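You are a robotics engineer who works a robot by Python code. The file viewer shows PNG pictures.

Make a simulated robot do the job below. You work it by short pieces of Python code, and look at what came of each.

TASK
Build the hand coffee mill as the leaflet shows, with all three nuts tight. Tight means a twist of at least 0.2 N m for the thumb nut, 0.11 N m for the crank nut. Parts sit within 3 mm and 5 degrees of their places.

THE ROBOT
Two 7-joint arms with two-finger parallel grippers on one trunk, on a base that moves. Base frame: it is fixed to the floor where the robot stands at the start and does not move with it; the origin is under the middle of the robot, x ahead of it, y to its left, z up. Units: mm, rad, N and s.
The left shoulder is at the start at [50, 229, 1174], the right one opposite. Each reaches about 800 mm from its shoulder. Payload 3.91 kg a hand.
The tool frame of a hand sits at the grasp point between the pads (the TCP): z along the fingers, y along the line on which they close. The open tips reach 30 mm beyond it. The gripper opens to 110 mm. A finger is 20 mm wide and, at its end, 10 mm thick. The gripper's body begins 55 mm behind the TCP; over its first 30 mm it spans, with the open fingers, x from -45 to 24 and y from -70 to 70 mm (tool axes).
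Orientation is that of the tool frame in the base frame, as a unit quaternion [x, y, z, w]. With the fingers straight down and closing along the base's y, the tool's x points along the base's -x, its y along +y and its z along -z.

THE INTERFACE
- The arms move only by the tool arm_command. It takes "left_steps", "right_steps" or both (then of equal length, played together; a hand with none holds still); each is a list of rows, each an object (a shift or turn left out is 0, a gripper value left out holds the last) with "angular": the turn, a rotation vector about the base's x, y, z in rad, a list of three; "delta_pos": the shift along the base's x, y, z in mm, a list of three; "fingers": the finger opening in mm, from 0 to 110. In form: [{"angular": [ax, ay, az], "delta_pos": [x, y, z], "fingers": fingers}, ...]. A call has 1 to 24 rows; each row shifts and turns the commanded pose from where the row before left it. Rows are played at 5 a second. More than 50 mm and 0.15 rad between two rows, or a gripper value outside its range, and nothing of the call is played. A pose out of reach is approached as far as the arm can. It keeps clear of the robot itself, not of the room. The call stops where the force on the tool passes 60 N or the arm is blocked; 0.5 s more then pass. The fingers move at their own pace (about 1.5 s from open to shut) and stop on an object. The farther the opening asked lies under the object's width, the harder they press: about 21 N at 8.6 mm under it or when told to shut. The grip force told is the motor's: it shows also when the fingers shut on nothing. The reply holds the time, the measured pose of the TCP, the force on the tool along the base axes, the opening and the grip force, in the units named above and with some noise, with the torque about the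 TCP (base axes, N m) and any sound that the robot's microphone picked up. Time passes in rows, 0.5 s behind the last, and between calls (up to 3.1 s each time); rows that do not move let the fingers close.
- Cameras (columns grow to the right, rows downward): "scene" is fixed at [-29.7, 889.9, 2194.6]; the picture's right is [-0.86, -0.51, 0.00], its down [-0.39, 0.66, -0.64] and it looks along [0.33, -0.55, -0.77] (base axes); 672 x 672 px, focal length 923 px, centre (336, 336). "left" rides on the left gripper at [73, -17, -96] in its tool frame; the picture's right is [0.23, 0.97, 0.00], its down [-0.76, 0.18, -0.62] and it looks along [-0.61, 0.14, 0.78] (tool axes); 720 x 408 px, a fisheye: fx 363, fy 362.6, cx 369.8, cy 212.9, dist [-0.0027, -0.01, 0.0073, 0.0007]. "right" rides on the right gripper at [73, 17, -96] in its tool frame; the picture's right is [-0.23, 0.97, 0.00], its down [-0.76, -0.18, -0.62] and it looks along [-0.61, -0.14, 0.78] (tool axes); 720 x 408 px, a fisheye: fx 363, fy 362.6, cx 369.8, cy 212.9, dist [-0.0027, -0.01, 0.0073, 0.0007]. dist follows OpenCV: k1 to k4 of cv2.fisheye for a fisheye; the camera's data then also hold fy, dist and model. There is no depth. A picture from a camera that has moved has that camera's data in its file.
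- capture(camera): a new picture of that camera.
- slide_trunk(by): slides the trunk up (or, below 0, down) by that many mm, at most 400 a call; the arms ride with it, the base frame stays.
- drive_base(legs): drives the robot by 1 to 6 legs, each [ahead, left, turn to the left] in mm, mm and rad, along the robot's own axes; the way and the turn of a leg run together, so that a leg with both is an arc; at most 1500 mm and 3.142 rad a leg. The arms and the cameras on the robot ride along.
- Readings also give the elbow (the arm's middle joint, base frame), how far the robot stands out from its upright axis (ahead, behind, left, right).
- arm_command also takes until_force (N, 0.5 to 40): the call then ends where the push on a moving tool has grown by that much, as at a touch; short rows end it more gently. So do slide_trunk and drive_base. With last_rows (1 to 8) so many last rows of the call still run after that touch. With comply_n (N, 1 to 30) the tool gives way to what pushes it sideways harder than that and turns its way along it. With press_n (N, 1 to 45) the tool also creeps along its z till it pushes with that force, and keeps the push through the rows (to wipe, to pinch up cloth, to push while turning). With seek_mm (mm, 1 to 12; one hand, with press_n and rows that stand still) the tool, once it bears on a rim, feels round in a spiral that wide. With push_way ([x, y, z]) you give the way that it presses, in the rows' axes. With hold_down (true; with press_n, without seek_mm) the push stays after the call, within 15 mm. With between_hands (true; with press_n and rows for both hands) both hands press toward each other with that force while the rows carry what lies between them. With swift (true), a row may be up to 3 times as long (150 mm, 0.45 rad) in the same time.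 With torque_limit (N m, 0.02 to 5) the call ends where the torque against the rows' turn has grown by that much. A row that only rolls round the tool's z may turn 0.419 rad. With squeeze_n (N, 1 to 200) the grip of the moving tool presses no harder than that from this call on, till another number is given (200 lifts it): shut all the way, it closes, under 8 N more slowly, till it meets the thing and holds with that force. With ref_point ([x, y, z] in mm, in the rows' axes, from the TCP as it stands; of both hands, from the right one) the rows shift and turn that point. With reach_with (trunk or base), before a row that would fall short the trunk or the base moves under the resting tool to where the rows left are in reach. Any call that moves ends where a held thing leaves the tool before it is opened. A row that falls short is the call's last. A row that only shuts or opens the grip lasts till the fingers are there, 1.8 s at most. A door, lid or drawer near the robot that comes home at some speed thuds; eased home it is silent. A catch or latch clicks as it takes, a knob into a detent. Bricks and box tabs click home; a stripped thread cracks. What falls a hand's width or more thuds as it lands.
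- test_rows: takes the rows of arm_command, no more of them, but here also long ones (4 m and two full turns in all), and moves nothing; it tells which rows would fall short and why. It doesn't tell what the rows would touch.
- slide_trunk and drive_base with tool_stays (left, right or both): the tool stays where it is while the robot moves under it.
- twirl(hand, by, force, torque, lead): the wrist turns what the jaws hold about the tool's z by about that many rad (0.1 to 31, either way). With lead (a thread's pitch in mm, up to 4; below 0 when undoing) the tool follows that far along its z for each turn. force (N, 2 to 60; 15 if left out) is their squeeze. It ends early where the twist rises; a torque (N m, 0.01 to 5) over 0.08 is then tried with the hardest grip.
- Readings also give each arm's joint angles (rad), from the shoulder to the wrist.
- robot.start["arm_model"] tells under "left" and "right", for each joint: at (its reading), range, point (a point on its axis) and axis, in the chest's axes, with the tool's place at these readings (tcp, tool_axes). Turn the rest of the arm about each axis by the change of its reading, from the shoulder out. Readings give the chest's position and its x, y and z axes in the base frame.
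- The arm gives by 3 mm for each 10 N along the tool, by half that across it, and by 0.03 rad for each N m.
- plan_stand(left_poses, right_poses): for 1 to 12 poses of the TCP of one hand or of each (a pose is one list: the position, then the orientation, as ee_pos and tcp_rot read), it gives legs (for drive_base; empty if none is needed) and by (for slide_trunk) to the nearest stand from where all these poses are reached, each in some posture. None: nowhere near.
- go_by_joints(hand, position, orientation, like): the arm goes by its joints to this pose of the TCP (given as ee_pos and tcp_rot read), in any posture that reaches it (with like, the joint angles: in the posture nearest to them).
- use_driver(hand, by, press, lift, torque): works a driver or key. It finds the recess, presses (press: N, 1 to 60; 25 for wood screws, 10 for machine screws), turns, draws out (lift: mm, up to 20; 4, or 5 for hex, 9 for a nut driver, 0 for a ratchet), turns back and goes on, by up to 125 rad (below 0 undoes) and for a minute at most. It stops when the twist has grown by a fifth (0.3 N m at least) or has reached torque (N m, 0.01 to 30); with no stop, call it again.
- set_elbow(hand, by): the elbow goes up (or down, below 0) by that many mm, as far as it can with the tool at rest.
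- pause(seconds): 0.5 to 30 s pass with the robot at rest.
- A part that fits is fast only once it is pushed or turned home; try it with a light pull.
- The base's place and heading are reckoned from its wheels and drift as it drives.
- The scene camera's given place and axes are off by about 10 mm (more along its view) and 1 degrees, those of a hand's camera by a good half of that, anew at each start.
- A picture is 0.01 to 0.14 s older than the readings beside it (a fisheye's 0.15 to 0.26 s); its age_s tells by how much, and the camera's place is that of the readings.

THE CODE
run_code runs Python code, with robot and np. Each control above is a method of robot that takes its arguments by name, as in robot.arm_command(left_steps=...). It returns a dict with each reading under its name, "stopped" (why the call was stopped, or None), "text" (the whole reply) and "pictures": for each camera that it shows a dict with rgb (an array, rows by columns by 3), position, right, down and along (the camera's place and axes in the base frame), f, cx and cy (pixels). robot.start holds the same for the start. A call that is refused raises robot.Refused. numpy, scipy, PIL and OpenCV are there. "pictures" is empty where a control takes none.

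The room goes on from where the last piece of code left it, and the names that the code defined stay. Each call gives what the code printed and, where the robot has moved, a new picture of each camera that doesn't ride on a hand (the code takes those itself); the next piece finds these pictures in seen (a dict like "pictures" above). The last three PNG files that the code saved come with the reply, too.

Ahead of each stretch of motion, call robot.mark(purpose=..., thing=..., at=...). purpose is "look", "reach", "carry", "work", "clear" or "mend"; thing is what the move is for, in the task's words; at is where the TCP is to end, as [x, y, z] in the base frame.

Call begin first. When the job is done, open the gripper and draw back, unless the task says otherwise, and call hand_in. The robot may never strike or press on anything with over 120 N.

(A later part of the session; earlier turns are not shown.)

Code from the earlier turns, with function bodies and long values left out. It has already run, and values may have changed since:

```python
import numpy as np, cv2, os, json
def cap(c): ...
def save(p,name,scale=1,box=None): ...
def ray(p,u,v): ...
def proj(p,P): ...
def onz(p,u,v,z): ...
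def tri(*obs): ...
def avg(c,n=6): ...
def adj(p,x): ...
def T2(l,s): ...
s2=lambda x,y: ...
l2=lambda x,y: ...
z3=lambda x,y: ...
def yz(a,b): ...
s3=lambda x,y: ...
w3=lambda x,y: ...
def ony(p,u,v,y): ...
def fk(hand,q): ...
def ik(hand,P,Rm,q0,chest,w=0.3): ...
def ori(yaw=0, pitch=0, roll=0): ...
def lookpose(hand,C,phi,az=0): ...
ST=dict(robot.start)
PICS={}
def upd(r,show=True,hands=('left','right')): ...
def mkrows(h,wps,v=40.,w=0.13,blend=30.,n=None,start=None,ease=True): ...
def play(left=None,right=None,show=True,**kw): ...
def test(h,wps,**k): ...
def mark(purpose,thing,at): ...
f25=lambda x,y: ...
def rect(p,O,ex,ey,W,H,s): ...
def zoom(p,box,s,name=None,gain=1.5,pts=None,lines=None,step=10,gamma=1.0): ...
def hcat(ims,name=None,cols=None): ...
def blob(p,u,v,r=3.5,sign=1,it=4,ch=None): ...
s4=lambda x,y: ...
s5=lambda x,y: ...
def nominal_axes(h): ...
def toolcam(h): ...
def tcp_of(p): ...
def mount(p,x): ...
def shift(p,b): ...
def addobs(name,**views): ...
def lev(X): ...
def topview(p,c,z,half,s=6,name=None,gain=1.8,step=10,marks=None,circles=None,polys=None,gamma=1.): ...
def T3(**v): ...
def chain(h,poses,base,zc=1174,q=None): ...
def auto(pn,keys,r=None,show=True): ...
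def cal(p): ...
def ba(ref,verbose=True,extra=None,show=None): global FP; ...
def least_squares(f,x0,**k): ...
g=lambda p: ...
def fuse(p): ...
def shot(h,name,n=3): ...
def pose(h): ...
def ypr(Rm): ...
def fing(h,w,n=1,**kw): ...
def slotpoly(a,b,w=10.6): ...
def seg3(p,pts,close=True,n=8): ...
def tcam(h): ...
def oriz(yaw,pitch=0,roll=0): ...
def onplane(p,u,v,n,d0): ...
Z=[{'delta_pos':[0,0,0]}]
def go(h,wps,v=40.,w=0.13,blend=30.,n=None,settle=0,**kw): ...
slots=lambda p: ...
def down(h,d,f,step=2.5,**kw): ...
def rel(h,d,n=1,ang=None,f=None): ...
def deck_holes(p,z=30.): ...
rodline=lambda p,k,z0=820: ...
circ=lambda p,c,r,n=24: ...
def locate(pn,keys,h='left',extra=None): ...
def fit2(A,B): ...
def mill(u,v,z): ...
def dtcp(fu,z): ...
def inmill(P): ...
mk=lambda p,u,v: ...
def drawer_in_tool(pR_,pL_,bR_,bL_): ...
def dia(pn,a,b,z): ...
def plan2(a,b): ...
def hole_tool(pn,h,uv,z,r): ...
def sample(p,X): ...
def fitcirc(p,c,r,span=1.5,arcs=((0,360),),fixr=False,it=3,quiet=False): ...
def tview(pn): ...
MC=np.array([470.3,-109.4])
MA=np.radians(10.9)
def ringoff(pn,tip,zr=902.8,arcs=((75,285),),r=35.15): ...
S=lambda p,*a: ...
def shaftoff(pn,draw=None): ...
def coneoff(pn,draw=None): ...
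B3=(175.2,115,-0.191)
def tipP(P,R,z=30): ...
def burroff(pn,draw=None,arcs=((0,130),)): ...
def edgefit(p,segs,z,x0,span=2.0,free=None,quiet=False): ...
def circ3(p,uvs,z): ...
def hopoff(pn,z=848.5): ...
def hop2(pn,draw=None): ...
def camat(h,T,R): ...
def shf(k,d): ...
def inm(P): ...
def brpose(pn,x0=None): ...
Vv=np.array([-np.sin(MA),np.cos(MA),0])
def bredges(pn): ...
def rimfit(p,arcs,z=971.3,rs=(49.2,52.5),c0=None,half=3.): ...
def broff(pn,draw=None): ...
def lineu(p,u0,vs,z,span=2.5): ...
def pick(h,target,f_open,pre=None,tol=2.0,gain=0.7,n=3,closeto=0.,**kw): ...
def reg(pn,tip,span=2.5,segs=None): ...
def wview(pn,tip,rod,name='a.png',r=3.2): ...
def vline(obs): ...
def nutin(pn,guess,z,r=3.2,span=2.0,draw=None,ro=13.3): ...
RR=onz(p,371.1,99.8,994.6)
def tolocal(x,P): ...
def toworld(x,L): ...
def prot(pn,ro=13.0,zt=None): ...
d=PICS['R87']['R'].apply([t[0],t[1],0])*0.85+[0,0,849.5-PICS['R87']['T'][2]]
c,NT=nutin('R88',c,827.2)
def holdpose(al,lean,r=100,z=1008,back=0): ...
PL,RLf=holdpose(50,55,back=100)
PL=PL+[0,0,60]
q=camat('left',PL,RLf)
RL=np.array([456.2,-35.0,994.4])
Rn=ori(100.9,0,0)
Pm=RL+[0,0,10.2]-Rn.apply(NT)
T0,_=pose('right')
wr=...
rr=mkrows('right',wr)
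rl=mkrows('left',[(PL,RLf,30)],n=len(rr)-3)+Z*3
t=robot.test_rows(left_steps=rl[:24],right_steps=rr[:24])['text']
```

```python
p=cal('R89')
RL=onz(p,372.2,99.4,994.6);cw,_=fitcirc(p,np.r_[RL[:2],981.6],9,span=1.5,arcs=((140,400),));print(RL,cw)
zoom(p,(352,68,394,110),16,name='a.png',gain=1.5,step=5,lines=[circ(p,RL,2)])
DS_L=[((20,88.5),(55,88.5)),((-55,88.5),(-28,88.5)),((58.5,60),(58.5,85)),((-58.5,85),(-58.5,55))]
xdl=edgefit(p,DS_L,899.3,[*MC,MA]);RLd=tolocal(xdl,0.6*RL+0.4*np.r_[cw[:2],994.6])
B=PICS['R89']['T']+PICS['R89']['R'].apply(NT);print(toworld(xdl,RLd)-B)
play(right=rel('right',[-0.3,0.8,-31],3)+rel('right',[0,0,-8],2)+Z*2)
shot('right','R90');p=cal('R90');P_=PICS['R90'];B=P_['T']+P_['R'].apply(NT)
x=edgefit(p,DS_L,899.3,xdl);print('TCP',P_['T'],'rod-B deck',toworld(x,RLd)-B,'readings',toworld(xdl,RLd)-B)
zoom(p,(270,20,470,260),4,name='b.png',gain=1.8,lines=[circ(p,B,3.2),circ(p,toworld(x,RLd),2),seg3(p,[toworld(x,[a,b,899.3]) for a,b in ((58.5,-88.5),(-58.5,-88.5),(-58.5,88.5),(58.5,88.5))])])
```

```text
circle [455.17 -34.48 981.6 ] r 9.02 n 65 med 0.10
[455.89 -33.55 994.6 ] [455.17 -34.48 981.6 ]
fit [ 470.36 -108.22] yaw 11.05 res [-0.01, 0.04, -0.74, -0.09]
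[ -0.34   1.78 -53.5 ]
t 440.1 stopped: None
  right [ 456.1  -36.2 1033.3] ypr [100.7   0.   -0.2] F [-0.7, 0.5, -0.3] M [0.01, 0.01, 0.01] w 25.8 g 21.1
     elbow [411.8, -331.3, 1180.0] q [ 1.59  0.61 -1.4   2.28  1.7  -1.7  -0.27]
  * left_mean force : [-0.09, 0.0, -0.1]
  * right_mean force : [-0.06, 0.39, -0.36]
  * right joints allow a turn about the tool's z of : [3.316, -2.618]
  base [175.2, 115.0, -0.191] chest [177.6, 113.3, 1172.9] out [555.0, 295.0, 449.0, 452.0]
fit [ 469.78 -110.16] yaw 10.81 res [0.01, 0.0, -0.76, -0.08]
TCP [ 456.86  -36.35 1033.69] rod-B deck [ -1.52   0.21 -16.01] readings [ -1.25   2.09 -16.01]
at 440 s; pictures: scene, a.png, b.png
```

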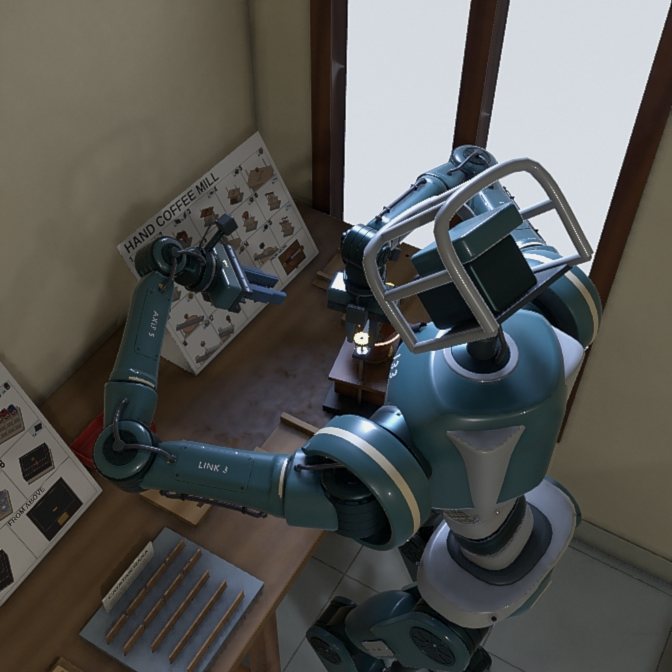

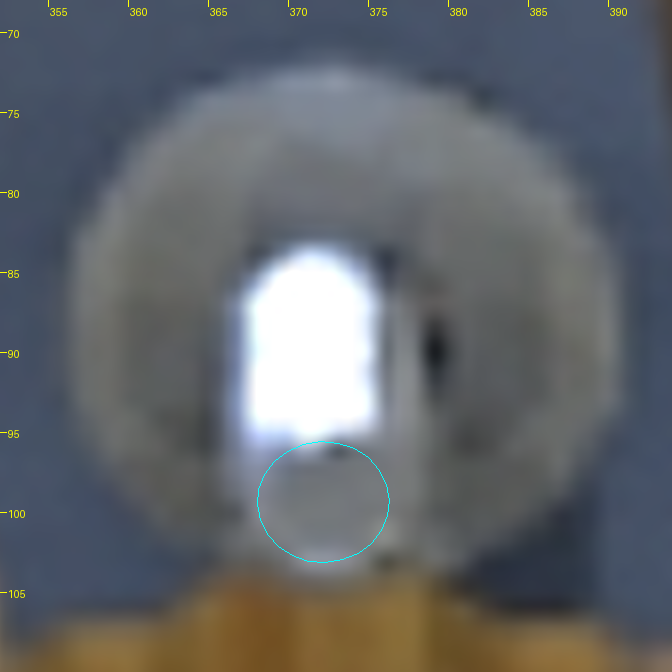

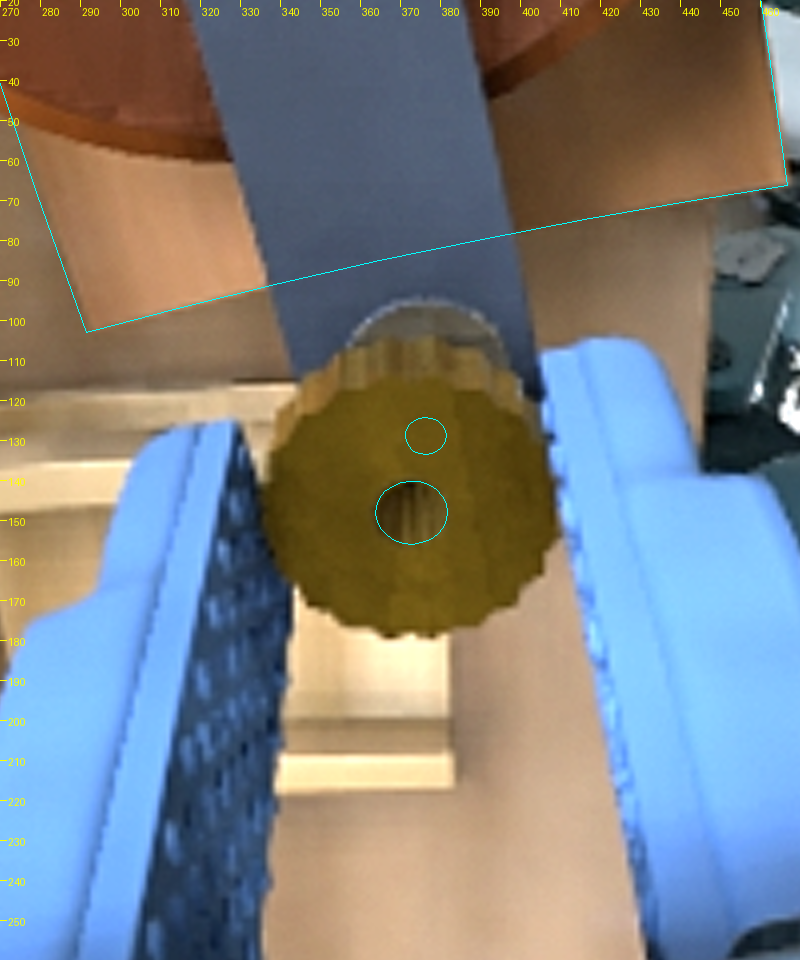

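```python
p=cal('R90');cw2,_=fitcirc(p,np.r_[toworld(x,RLd)[:2],981.6],9.02,span=2,arcs=((215,320),),fixr=True)
cw1,_=fitcirc(cal('R89'),cw,9.02,span=1.5,arcs=((215,320),),fixr=True)
est=0.6*RL+0.4*np.r_[cw[:2],994.6]+(cw2-cw1);print('rod-B washer',est-B)
d=(est-B)*0.6+(toworld(x,RLd)-B)*0.4;print(d)
r=play(right=rel('right',[d[0]*0.9,d[1]*0.9,-2.5],2)+Z+rel('right',[0,0,-6],5)+rel('right',[0,0,-8],5),until_force=2.5)
r=play(right=Z*3,press_n=3)
shot('right','R91');p=cal('R91');P_=PICS['R91'];B=P_['T']+P_['R'].apply(NT)
x=edgefit(p,DS_L,899.3,xdl);print('TCP',P_['T'],'rod-B deck',toworld(x,RLd)-B,'nut bottom',B[2]-10.2)
zoom(p,(290,60,460,230),4,name='b.png',gain=1.8,lines=[circ(p,B,3.2)])
```

```text
circle [455.41 -35.77 981.6 ] r 9.02 n 27 med 0.28
circle [455.52 -34.55 981.6 ] r 9.02 n 27 med 0.09
rod-B washer [ -1.36   0.87 -16.01]
[ -1.43   0.61 -16.01]
t 443.4 stopped: stopped in row 13 (right hand): the force on the tool changed by as much as was asked; the commanded pose now lies on the row's line, as far along as the tool got
  right [ 456.   -35.1 1019.1] ypr [100.7   0.    0. ] F [-3.0, -1.7, 0.4] M [0.01, 0.02, 0.0] w 25.8 g 21.4
     elbow [412.6, -330.1, 1173.5] q [ 1.56  0.61 -1.42  2.29  1.66 -1.69 -0.27]
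  * right joints allow a turn about the tool's z of : [3.316, -2.618]
  * stopped in row 13 (right hand) : the force on the tool changed by as much as was asked; the commanded pose now lies on the row's line, as far along as the tool got
  base [175.2, 115.0, -0.191] chest [177.3, 113.1, 1172.9] out [555.0, 295.0, 449.0, 451.0]
t 444.1 stopped: None
  right [ 456.   -35.1 1019.1] ypr [100.7   0.    0. ] F [-3.4, -2.1, 2.8] M [-0.04, 0.04, 0.01] w 25.8 g 21.0
     elbow [412.6, -330.1, 1173.5] q [ 1.56  0.61 -1.42  2.29  1.66 -1.69 -0.27]
  * left_mean force : [-0.11, -0.06, -0.31]
  * right_mean force : [-1.92, -1.78, 1.76]
  * right joints allow a turn about the tool's z of : [3.316, -2.618]
  base [175.2, 115.0, -0.191] chest [177.2, 113.2, 1173.0] out [555.0, 295.0, 449.0, 450.0]
fit [ 470.26 -110.21] yaw 10.99 res [0.01, -0.02, -0.73, -0.07]
TCP [ 455.67  -35.29 1019.41] rod-B deck [-0.07 -0.93 -1.73] nut bottom 986.1310795079887
at 444 s; pictures: scene, b.png
```

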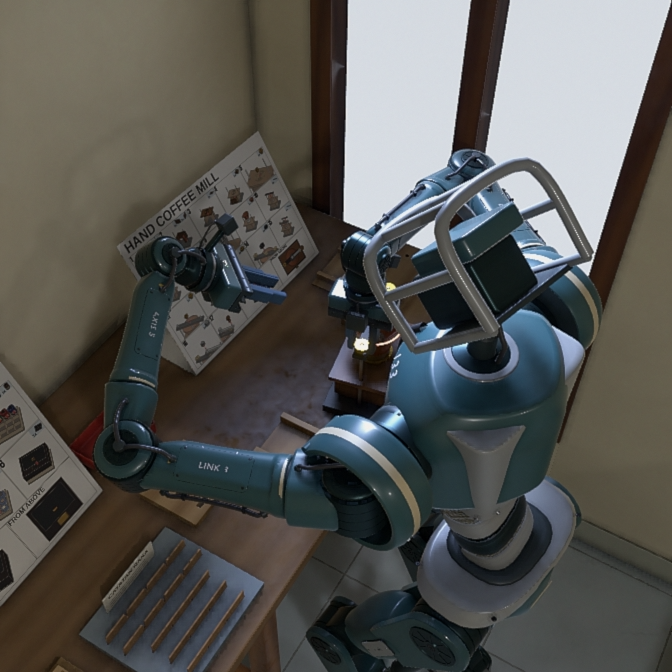

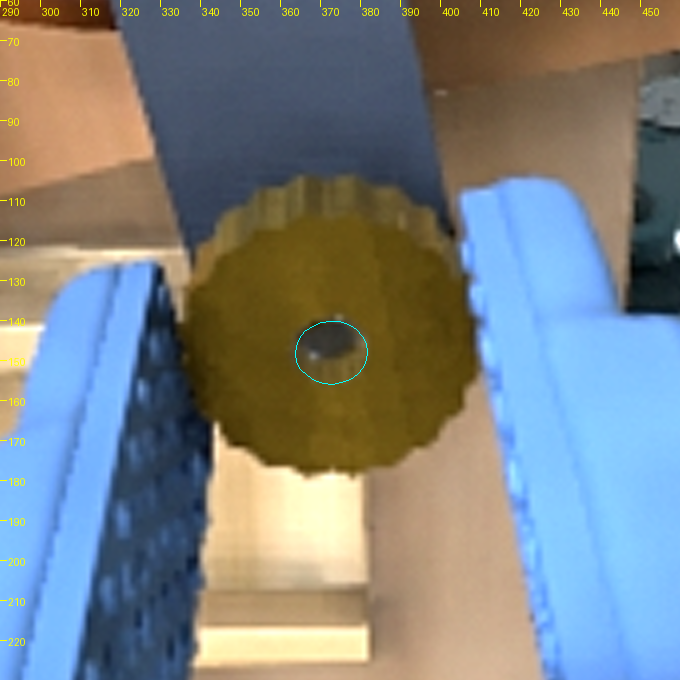

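```python
mark('work','second thumb nut',np.r_[RL[:2],1015.])
play(right=rel('right',[-0.4,-0.5,-0.2],1),show=False)
r=robot.twirl(hand='right',by=31,force=15,lead=1.0,torque=0.35);print(r['text'].split('chest axes')[1]);upd(r,True,('right',))
shot('right','R92');P_=PICS['R92'];print(P_['T'],ypr(P_['R']));c,r_=prot('R92')
p=cal('R92');zoom(p,(270,40,480,250),4,name='b.png',gain=1.8,lines=[circ(p,c,r_),circ(p,c,3.2)])
```

```text
: [[0.9816, -0.1908, 0.0], [0.1908, 0.9816, 0.0], [0.0, 0.0, 1.0]]
fingers rolled: 21.817
strokes: 8
t 511.9 stopped: None
  right [ 456.9  -34.6 1015.9] ypr [-70.   -0.   -0.8] F [0.1, -0.7, 0.4] M [0.01, -0.04, 0.03] w 40.7 g 0.1
     elbow [413.3, -313.9, 1106.8] q [ 1.3   0.55 -1.18  2.27  1.57 -1.91  2.72]
  * left_mean force : [0.33, 0.21, 0.05]
  * right_mean force : [-0.02, 0.07, 0.17]
  * fingers rolled : 21.817
  * strokes : 8
  base [175.2, 115.0, -0.191] chest [177.6, 113.3, 1172.9] out [555.0, 295.0, 449.0, 440.0]
[ 457.45  -35.08 1016.31] [-70.09   0.    -0.83]
circle [456.81 -35.65 993.81] r 13.19 n 90 med 0.11
at 512 s; pictures: scene, b.png
```

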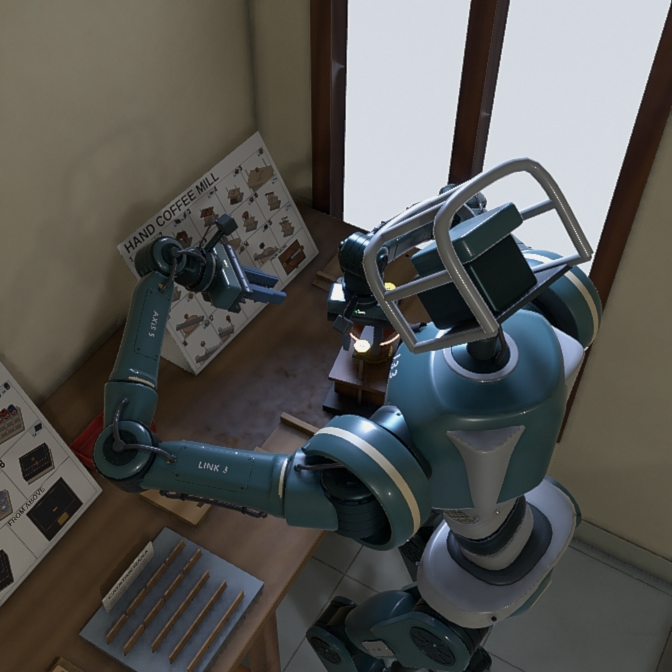

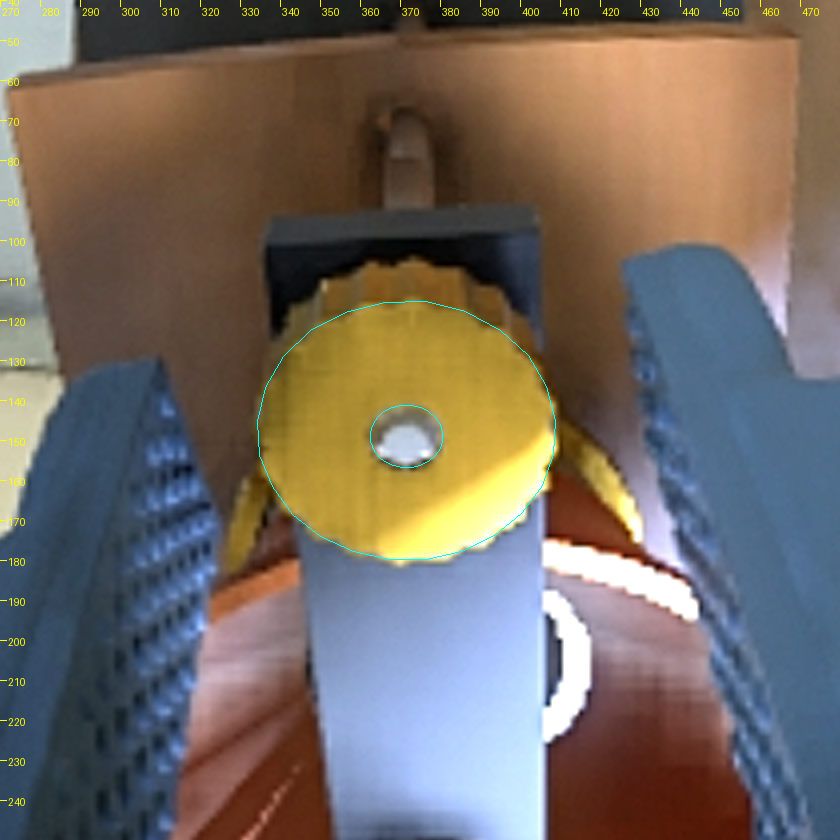

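```python
r=robot.twirl(hand='right',by=12,force=15,lead=1.0,torque=0.35);print(r['text'].split('chest axes')[1]);upd(r,True,('right',))
shot('right','R93');P_=PICS['R93'];print(P_['T'],ypr(P_['R']));c,r_=prot('R93')
p=cal('R93');zoom(p,(270,40,480,250),4,name='b.png',gain=1.8,lines=[circ(p,c,r_),circ(p,c,3.2)])
```

```text
: [[0.9816, -0.1908, 0.0], [0.1908, 0.9816, 0.0], [0.0, 0.0, 1.0]]
fingers rolled: 12.008
strokes: 5
t 561.9 stopped: None
  right [ 456.   -35.5 1015. ] ypr [-36.9   0.7  -0.4] F [0.2, -0.3, -0.2] M [0.01, -0.01, 0.0] w 40.7 g 0.0
     elbow [414.9, -317.2, 1105.0] q [ 1.28  0.55 -1.16  2.28  1.56 -1.92  2.13]
  * left_mean force : [-0.14, -0.11, 0.05]
  * right_mean force : [-0.14, 0.26, 0.2]
  * fingers rolled : 12.008
  * strokes : 5
  base [175.2, 115.0, -0.191] chest [177.6, 113.3, 1172.9] out [555.0, 295.0, 449.0, 441.0]
[ 456.02  -35.51 1015.36] [-36.98   0.66  -0.33]
circle [455.79 -35.19 992.86] r 13.26 n 90 med 0.10
at 562 s; pictures: scene, b.png
```

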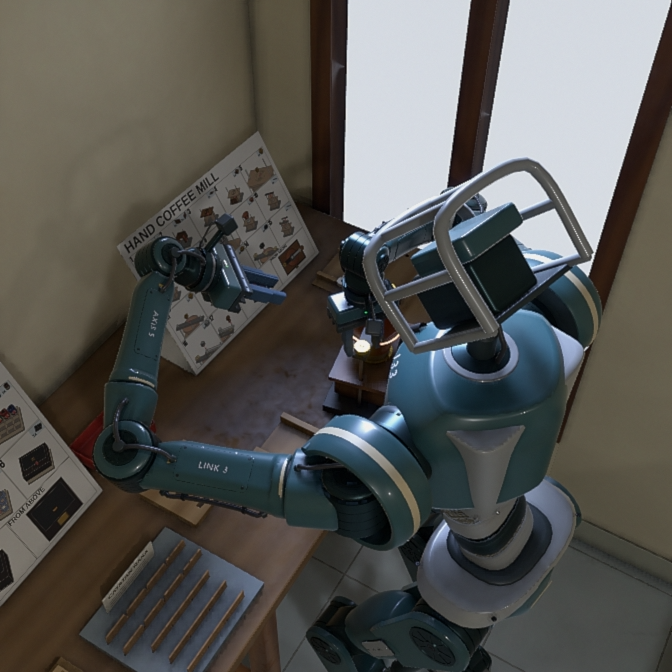

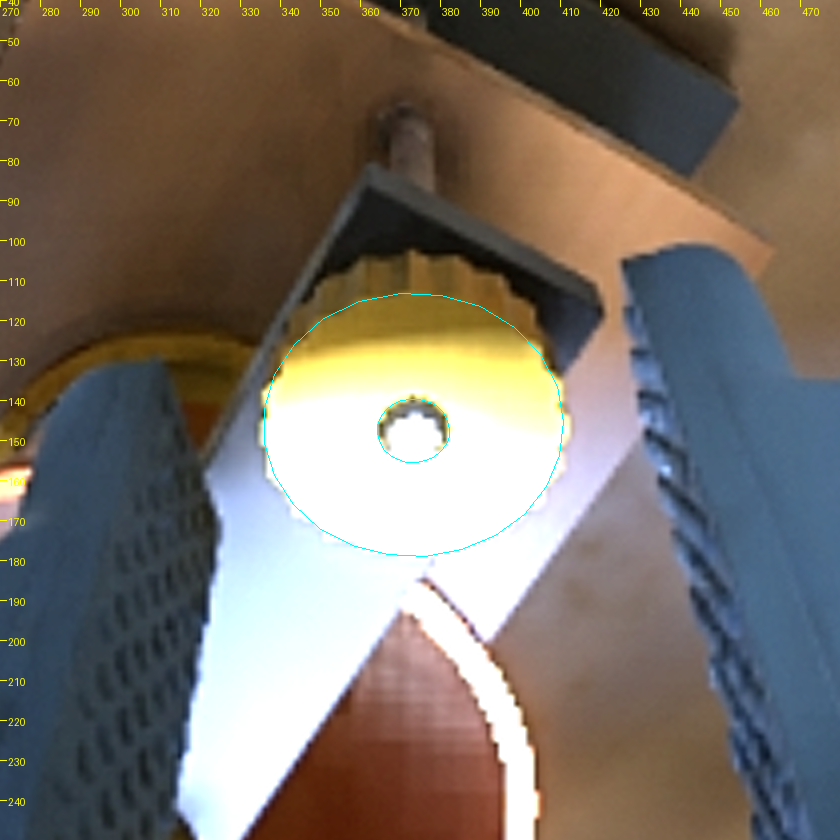

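```python
print(r['text'][-400:])
shot('left','L57',n=6)
a=zoom(cal('L56'),(385,70,450,135),9,gain=1.8);b=zoom(cal('L57'),(385,70,450,135),9,gain=1.8);hcat([a,b],'a.png')
ims=[]
for k in ('R85','R91','R92','R93'):
    ims.append(zoom(cal(k),(355,130,391,166),12,gain=1.0,step=5))
hcat(ims,'b.png')
```

```text
force: 0.0
right_joint angles: [1.279, 0.546, -1.162, 2.278, 1.557, -1.923, 2.133]
right_elbow: [414.9, -317.2, 1105.0]
trunk travel left (down, up): [-394.0, 109.0]
robot x, y, heading: [175.2, 115.0, -0.191]
stands out: [555.0, 295.0, 449.0, 441.0]
chest position: [177.6, 113.3, 1172.9]
chest axes: [[0.9816, -0.1908, 0.0], [0.1908, 0.9816, 0.0], [0.0, 0.0, 1.0]]
fingers rolled: 12.008
strokes: 5
at 562 s; pictures: a.png, b.png
```

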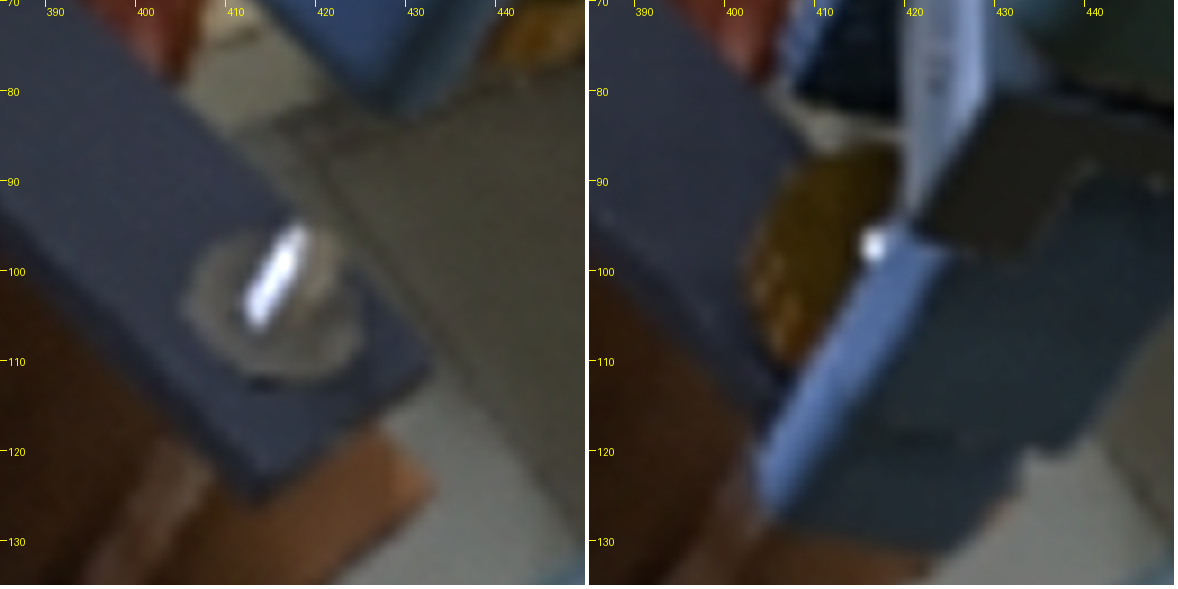

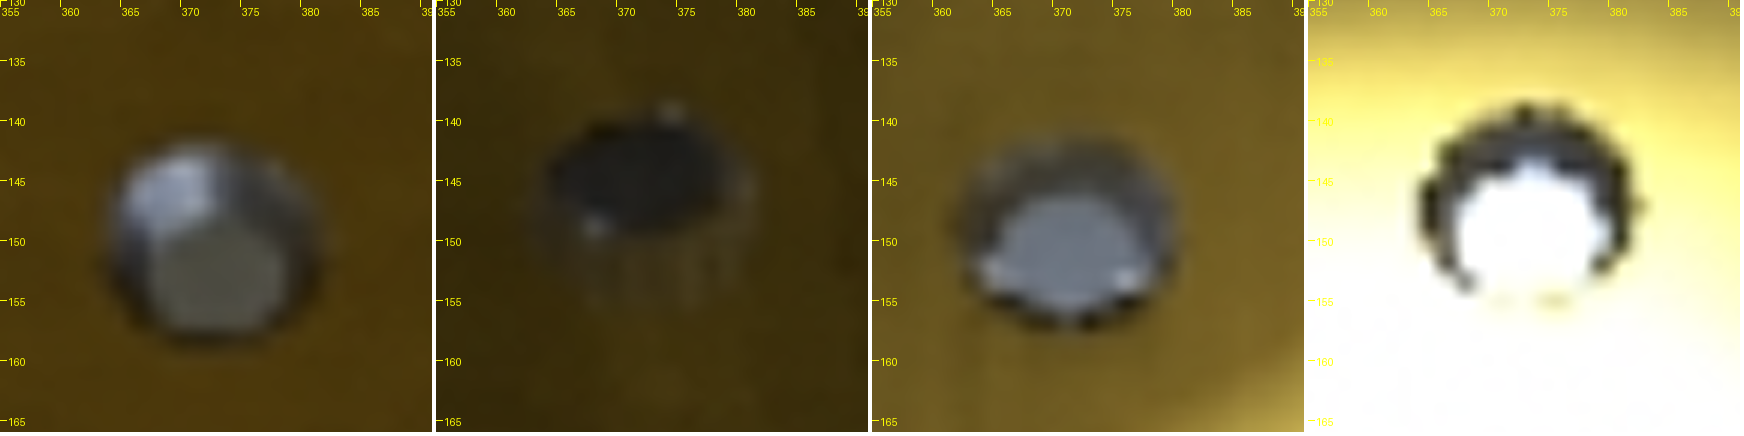

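```python
play(right=[{'fingers':0.}]+Z,squeeze_n=200)
shot('right','R94')
log=[]
for i in range(3):
    r=play(right=rel('right',[0,0,0],2,ang=[0,0,-0.06])+Z*2,torque_limit=0.35,show=False)
    print(r['stopped'],ST['right_moment'],ST['right_mean force'],ypr(pose('right')[1]).round(2),ST['right_grip_width'],[k for k in r if 'sound' in k or 'heard' in k])
    if r['stopped'] or ST['right_moment'][2]>0.28: break
shot('right','R95')
hcat([zoom(cal(k),(320,95,425,195),7,gain=1.0) for k in ('R94','R95')],'a.png')
```

```text
t 562.9 stopped: None
  right [ 456.2  -35.2 1014.9] ypr [-36.9   0.7  -0.4] F [1.5, 1.4, 0.6] M [0.02, -0.06, 0.02] w 24.3 g 21.2
     elbow [411.3, -315.9, 1102.9] q [ 1.28  0.55 -1.16  2.28  1.55 -1.92  2.13]
  * left_mean force : [0.1, -0.35, 0.05]
  * right_mean force : [0.51, 0.66, 0.12]
  * right joints allow a turn about the tool's z of : [0.873, -5.061]
  base [175.2, 115.0, -0.191] chest [177.7, 113.4, 1172.9] out [555.0, 295.0, 449.0, 441.0]
stopped in row 3 (right hand): the torque grew by the amount asked; the commanded pose is now the measured one [-0.03, -0.04, -0.07] [0.51, 0.66, 0.12] [-38.99   0.55  -0.34] 24.3 []
at 564 s; pictures: scene, a.png
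```

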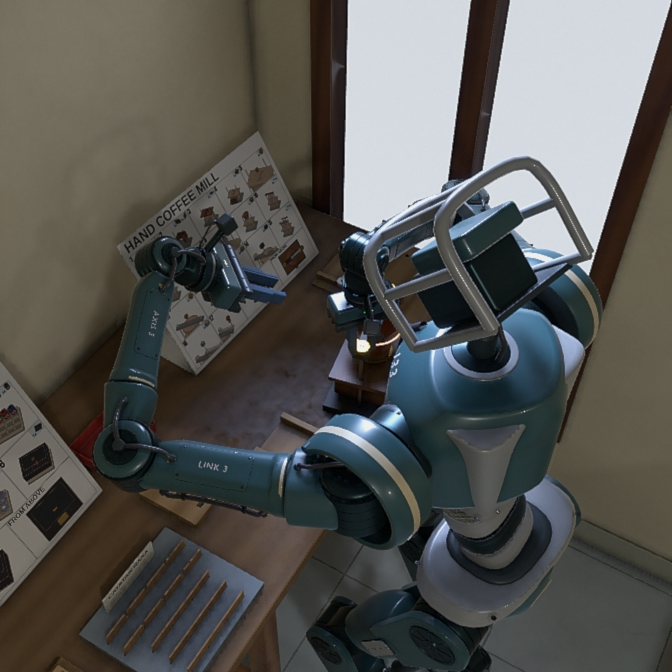

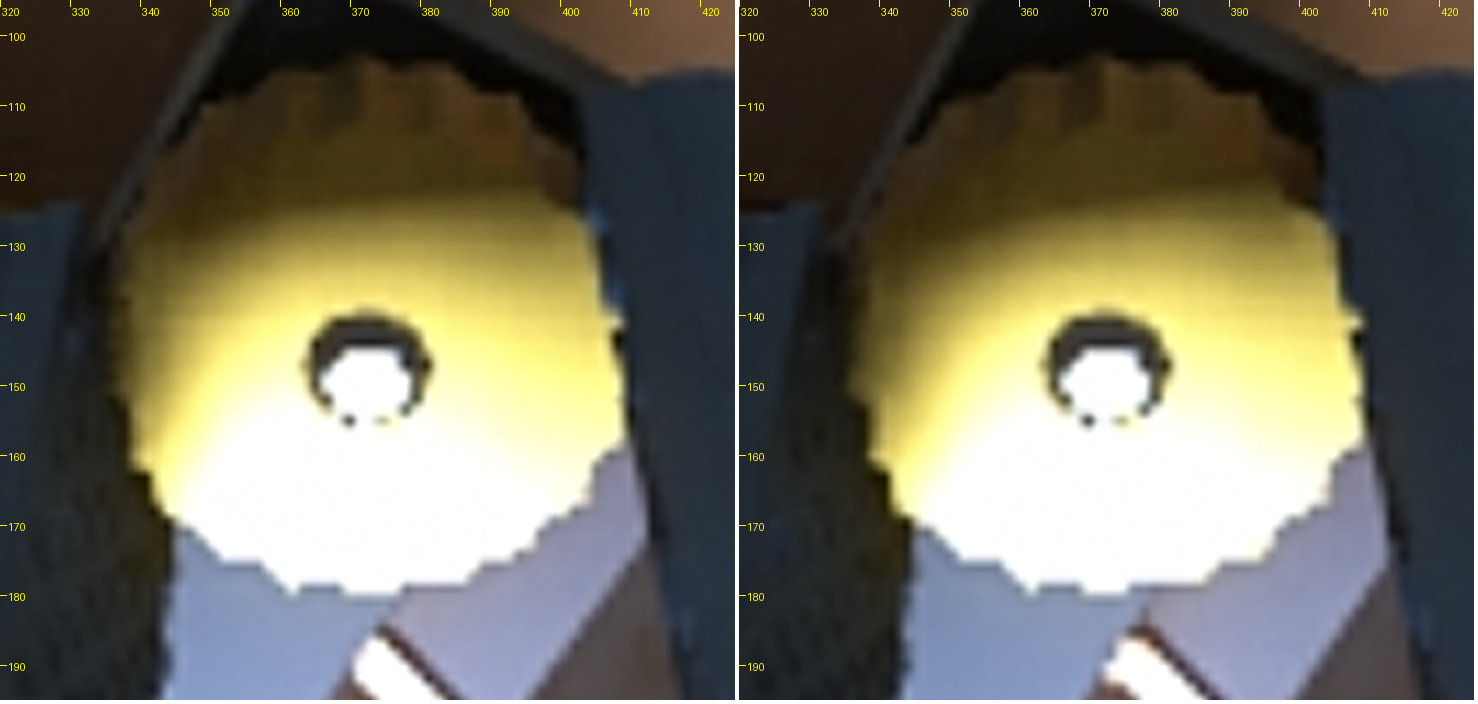

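```python
T0,R0=pose('right')
mark('clear','second thumb nut',T0+[0,0,45])
play(right=[{'fingers':40.}]*2,show=False)
BK=np.array([511,-260,825.5]);Rk=ori(10.9,0,0);Pk=np.r_[BK[:2],848.3]
mark('reach','black ring',Pk)
wps=[(T0+[0,0,48],None,44),(mill(45,-20,1070),ori(-20,0,0),44),(mill(20,-178,1050),Rk,44),(Pk-18*Vv+[0,0,75],Rk,44),(Pk-3*Vv+[0,0,32],Rk,44)]
go('right',wps,blend=25,settle=2)
shot('right','R96');c,t=nutin('R96',BK,825.5,r=4.2,span=2.5,ro=16.3)
p=cal('R96');zoom(p,(0,0,720,408),2,name='a.png',gain=1.6,step=50,lines=[circ(p,c,4.2),circ(p,c,16.3),circ(p,[c[0],c[1],816.8],16.3)])
```

```text
t 568.0 stopped: None
  right [ 512.2 -259.2  880.3] ypr [10.9 -0.   0.1] F [-0.5, -0.2, 0.6] M [0.03, -0.01, -0.03] w 44.2 g 0.1
     elbow [259.3, -415.3, 1116.2] q [ 1.13  1.15 -1.4   1.96  1.32 -1.42  0.43]
  * left_mean force : [-0.35, 0.02, 0.01]
  * right_mean force : [-0.03, 0.09, 0.13]
  * right joints allow a turn about the tool's z of : [2.618, -3.316]
  base [175.2, 115.0, -0.191] chest [176.7, 112.6, 1176.1] out [555.0, 295.0, 449.0, 569.0]
circle [ 509.84 -259.15  825.5 ] r 4.13 n 90 med 0.07
TCP [ 512.67 -259.92  879.96] in tool [ 2.67  1.13 54.46]
at 568 s; pictures: scene, a.png
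```

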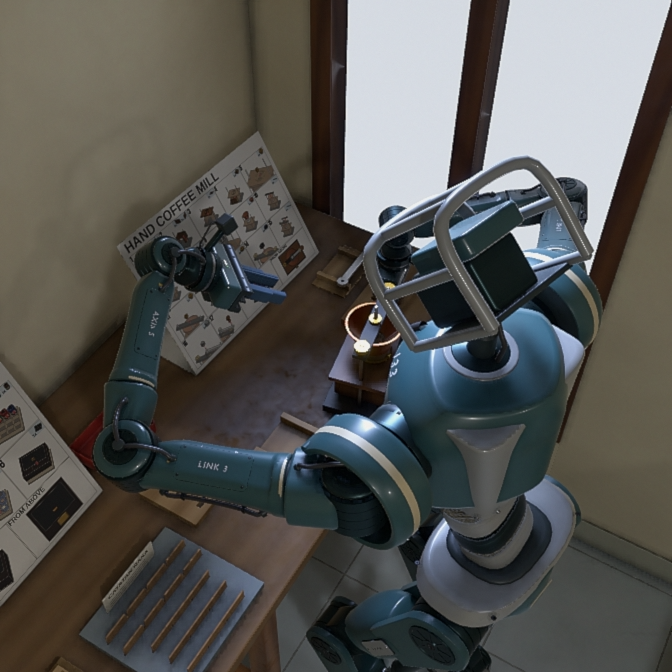

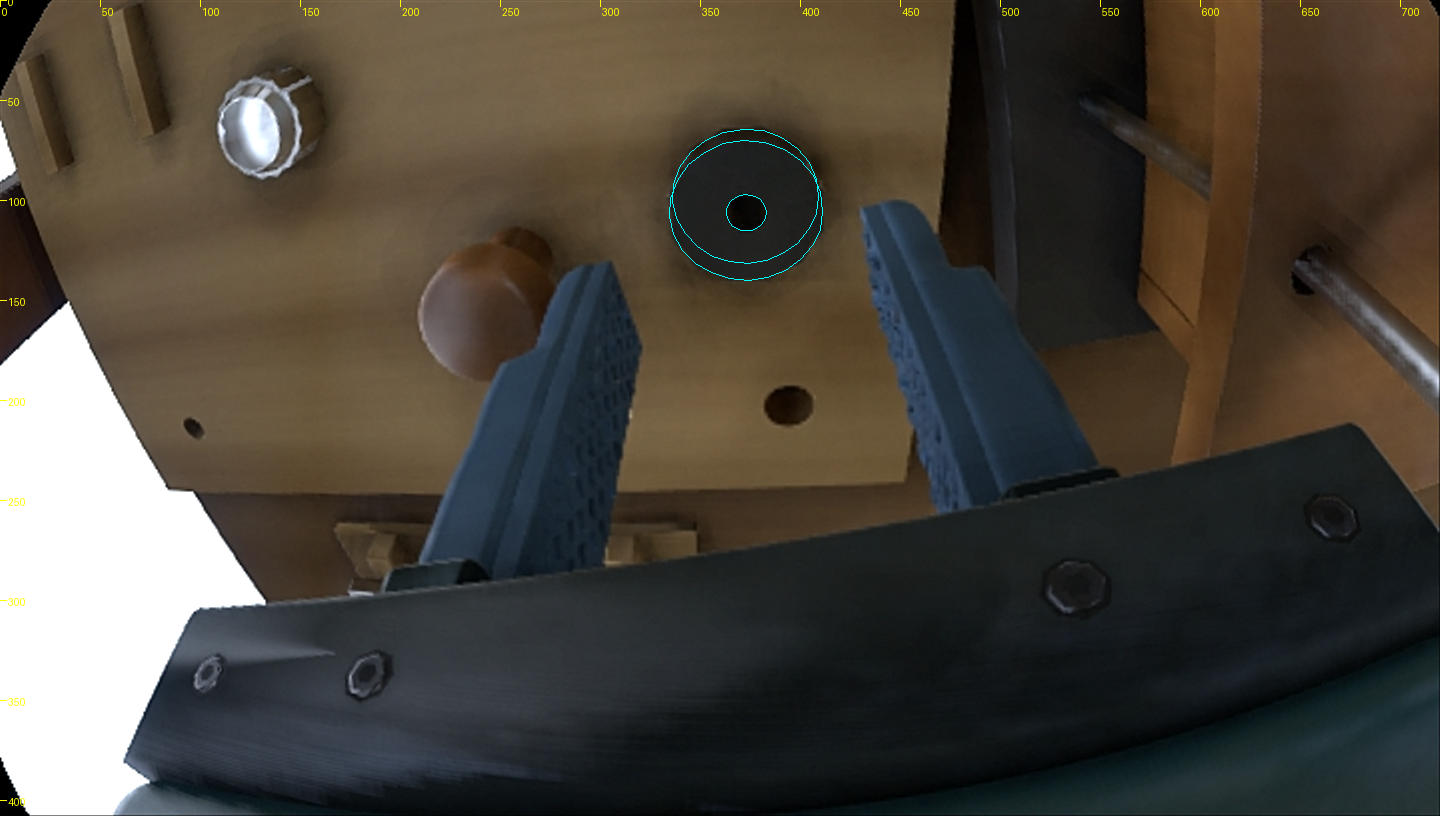

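```python
play(right=rel('right',[-1.6,2.5,-31],3,f=41)+Z*2)
shot('right','R97');c,t=nutin('R97',c,825.5,r=4.2)
d=PICS['R97']['R'].apply([t[0],t[1],0])*0.85+[0,0,848.3-PICS['R97']['T'][2]];print(d)
play(right=rel('right',d,1)+[{'fingers':0.}]+Z)
shot('right','R98');c,KT=nutin('R98',c,825.5,r=4.2,draw='a.png',ro=16.3)
```

```text
t 569.1 stopped: None
  right [ 509.9 -258.1  848.2] ypr [10.9 -0.   0.1] F [0.2, 0.1, -1.0] M [-0.01, 0.01, 0.0] w 41.3 g 0.0
     elbow [263.9, -415.6, 1105.9] q [ 1.08  1.13 -1.43  1.93  1.27 -1.36  0.43]
  * left_mean force : [-0.06, -0.04, -0.41]
  * right_mean force : [0.06, -0.34, -0.05]
  * right joints allow a turn about the tool's z of : [2.618, -3.491]
  base [175.2, 115.0, -0.191] chest [176.7, 112.6, 1176.1] out [555.0, 295.0, 449.0, 565.0]
circle [ 508.46 -259.03  825.5 ] r 4.07 n 90 med 0.05
TCP [ 510.59 -257.83  848.34] in tool [ 2.32 -0.82 22.84]
[-1.8  -1.06 -0.04]
t 570.0 stopped: None
  right [ 509.4 -259.7  850.9] ypr [10.9 -0.1  0.1] F [0.8, 1.0, 0.2] M [-0.01, 0.01, -0.04] w 32.5 g 21.2
     elbow [258.1, -415.2, 1106.2] q [ 1.08  1.13 -1.42  1.93  1.27 -1.36  0.43]
  * left_mean force : [-0.14, 0.43, 0.02]
  * right_mean force : [-0.04, -0.15, 0.07]
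  * right joints allow a turn about the tool's z of : [2.618, -3.491]
  base [175.2, 115.0, -0.191] chest [176.8, 112.6, 1176.1] out [555.0, 295.0, 449.0, 566.0]
circle [ 509.83 -260.39  825.5 ] r 4.10 n 90 med 0.08
TCP [ 509.54 -260.33  850.28] in tool [-0.22 -0.15 24.78]
at 570 s; pictures: scene, a.png
```

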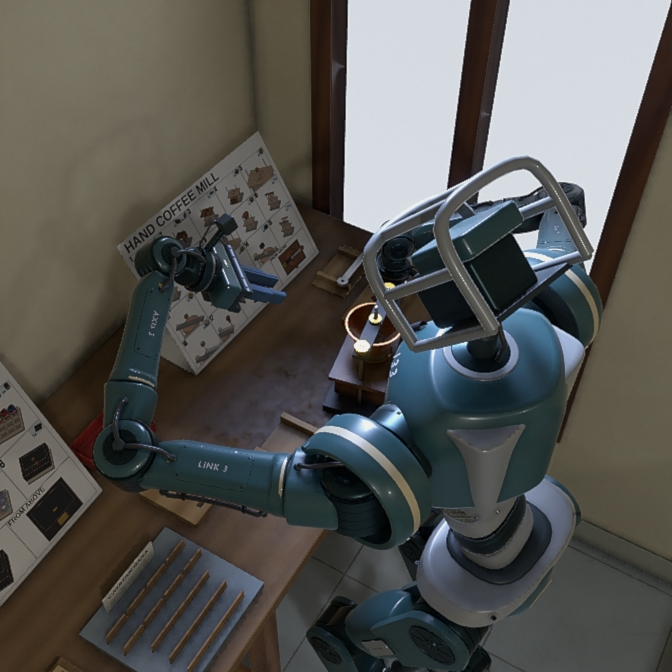

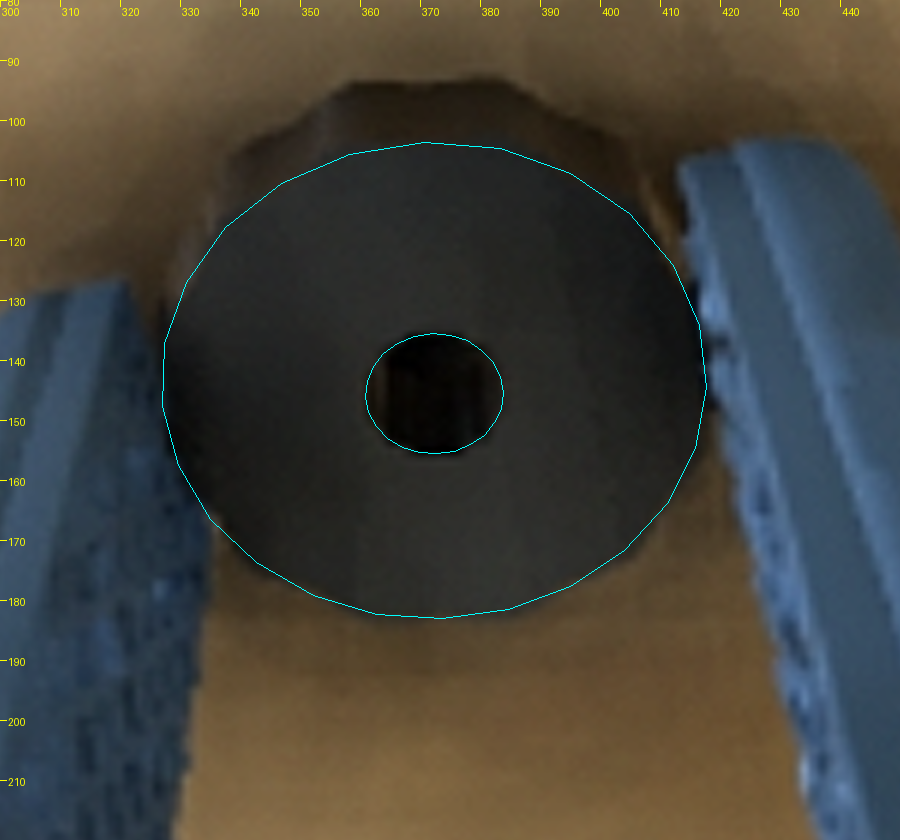

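```python
SHT=np.array([470.2,-108.3,1019.8])
Pm=np.r_[SHT[:2],997]-Rk.apply(KT);print(Pm)
T0,_=pose('right')
mark('carry','black ring',Pm)
wps=[(T0-14*Vv+[0,0,50],None,None),(mill(10,-170,1070),None,None),(Pm-15*Vv+[0,0,100],Rk,None),(Pm+[0,0,89],Rk,None)]
go('right',wps,blend=25,settle=2)
shot('right','R99');p=cal('R99');P_=PICS['R99'];B=P_['T']+P_['R'].apply(KT);print(P_['T'],B)
zoom(p,(200,10,560,190),4,name='a.png',gain=1.6,lines=[circ(p,B,4.2),circ(p,SHT,2),circ(p,np.r_[SHT[:2],988.2],11),circ(p,np.r_[RR[:2],992.7],13.2),circ(p,np.r_[RL[:2],992.7],13.2)])
zoom(p,(345,40,400,105),13,name='b.png',gain=1.6,step=5,lines=[circ(p,SHT,2)])
```

```text
[ 469.95 -108.19 1021.78]
t 572.9 stopped: None
  right [ 468.  -107.4 1112.2] ypr [11.   0.  -0.2] F [-0.5, -0.1, 0.7] M [-0.01, -0.01, 0.01] w 32.5 g 20.8
     elbow [347.7, -379.0, 1238.4] q [ 1.84  0.84 -1.39  2.2   1.94 -1.77  1.03]
  * left_mean force : [-0.16, -0.17, -0.11]
  * right_mean force : [0.01, 0.63, 0.03]
  * right joints allow a turn about the tool's z of : [2.094, -4.014]
  base [175.2, 115.0, -0.191] chest [176.9, 112.6, 1174.1] out [555.0, 295.0, 449.0, 510.0]
[ 468.19 -108.59 1112.37] [ 468.46 -108.77 1087.59]
at 573 s; pictures: scene, a.png, b.png
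```

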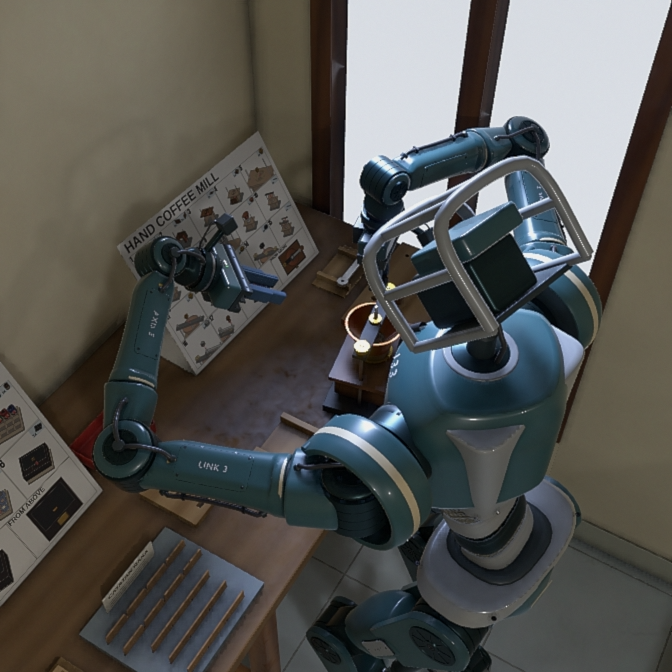

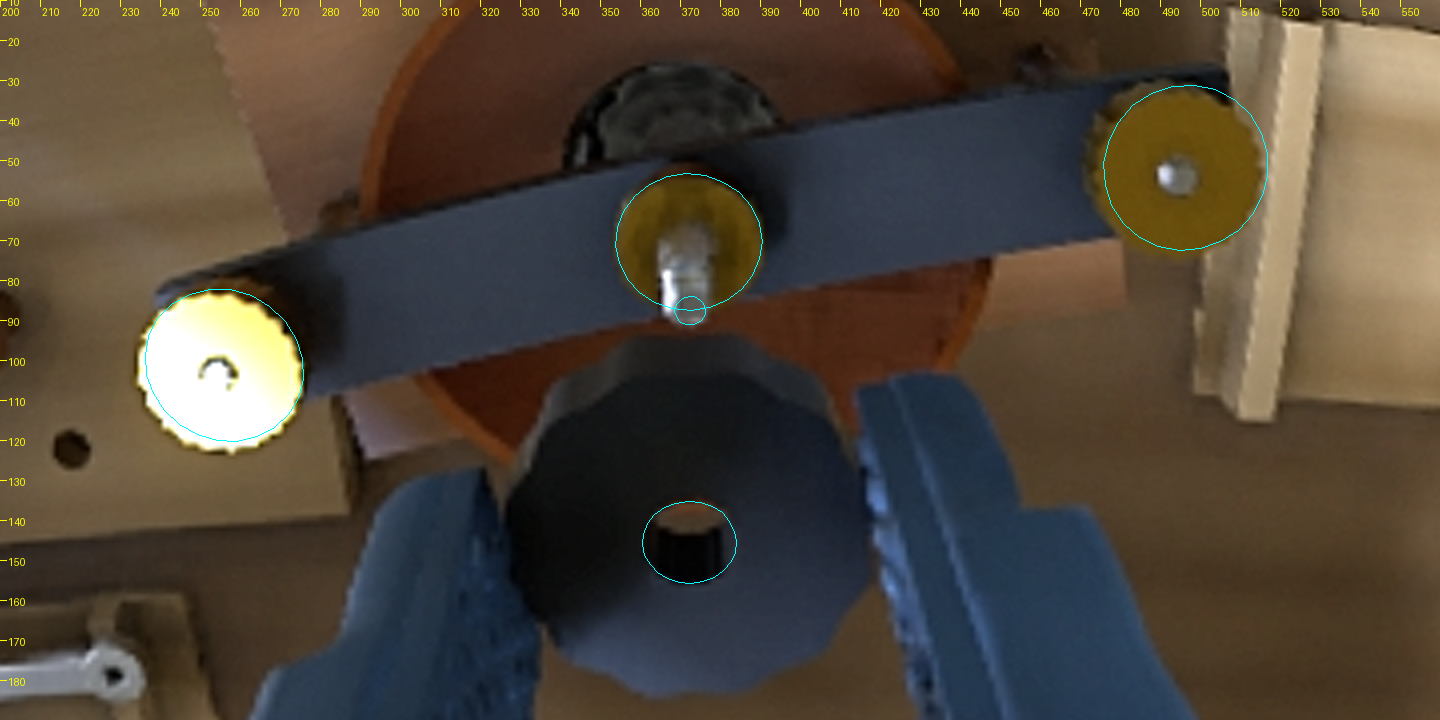

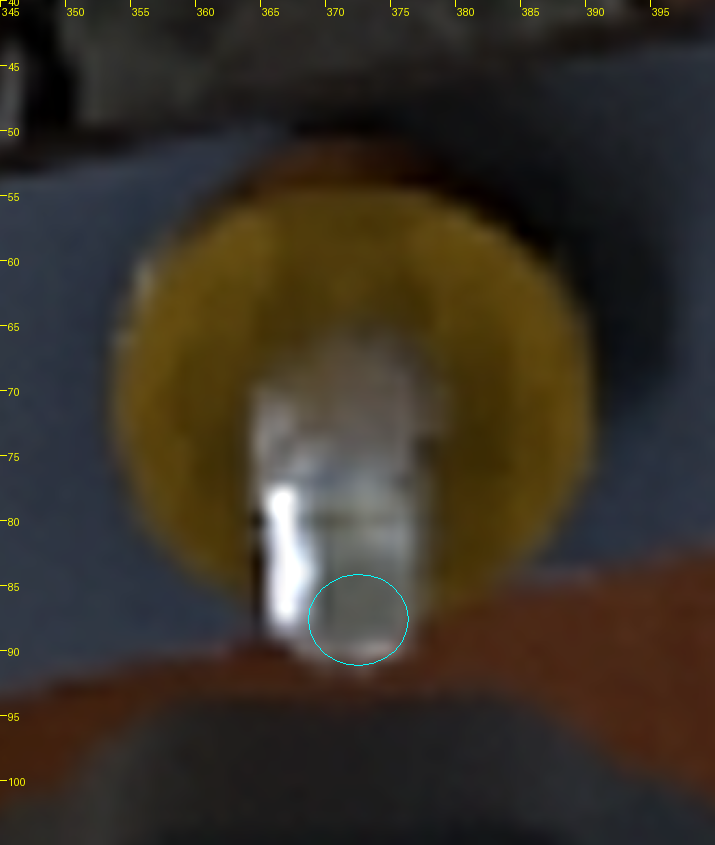

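```python
def nuts(pn,g=None):
    p=cal(pn);g=g if g is not None else (RR,RL)
    a,_=fitcirc(p,np.r_[g[0][:2],992.7],13.25,span=2.5,quiet=True);b,_=fitcirc(p,np.r_[g[1][:2],992.7],13.25,span=2.5,quiet=True)
    d=b-a;x=np.array([(a[0]+b[0])/2,(a[1]+b[1])/2,np.arctan2(d[1],d[0])-np.pi/2]);print('nuts',a[:2],b[:2],'len %.2f yaw %.2f'%(np.linalg.norm(d),np.degrees(x[2])));return x
p=cal('R99');xn=nuts('R99');S=onz(p,371.8,87.3,1019.8);cb,_=fitcirc(p,np.r_[SHT[:2],988.2],11.05,arcs=((40,330),));print(S,cb)
Sn=tolocal(xn,np.r_[0.5*S[:2]+0.5*cb[:2],1019.8]);print(Sn,toworld(xn,Sn)-B)
play(right=rel('right',[0.7,0,-46],3)+rel('right',[0,0,-9],2)+Z*2)
shot('right','R100');P_=PICS['R100'];B=P_['T']+P_['R'].apply(KT);x=nuts('R100');print('TCP',P_['T'],'shaft-B',toworld(x,Sn)-B)
```

```text
nuts [ 484.67 -182.87] [456.86 -34.78] len 150.68 yaw 10.64
circle [ 470.72 -108.28  988.2 ] r 11.19 n 73 med 0.11
[ 469.96 -108.7  1019.8 ] [ 470.72 -108.28  988.2 ]
[  -0.35    0.41 1019.8 ] [  1.88   0.29 -67.79]
t 574.4 stopped: None
  right [ 470.6 -109.3 1056.3] ypr [11.   0.  -0.2] F [-0.3, 0.0, 0.2] M [-0.01, -0.01, -0.01] w 32.5 g 20.6
     elbow [350.0, -380.1, 1207.3] q [ 1.72  0.86 -1.46  2.26  1.78 -1.68  1.03]
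  * left_mean force : [-0.06, 0.04, -0.04]
  * right_mean force : [-0.14, -0.22, -0.01]
  * right joints allow a turn about the tool's z of : [1.92, -4.014]
  base [175.2, 115.0, -0.191] chest [176.9, 112.7, 1174.1] out [555.0, 295.0, 449.0, 513.0]
nuts [ 483.91 -183.35] [456.05 -35.44] len 150.51 yaw 10.67
TCP [ 470.84 -109.65 1055.82] shaft-B [ -1.56   0.78 -11.24]
at 574 s; pictures: scene
```

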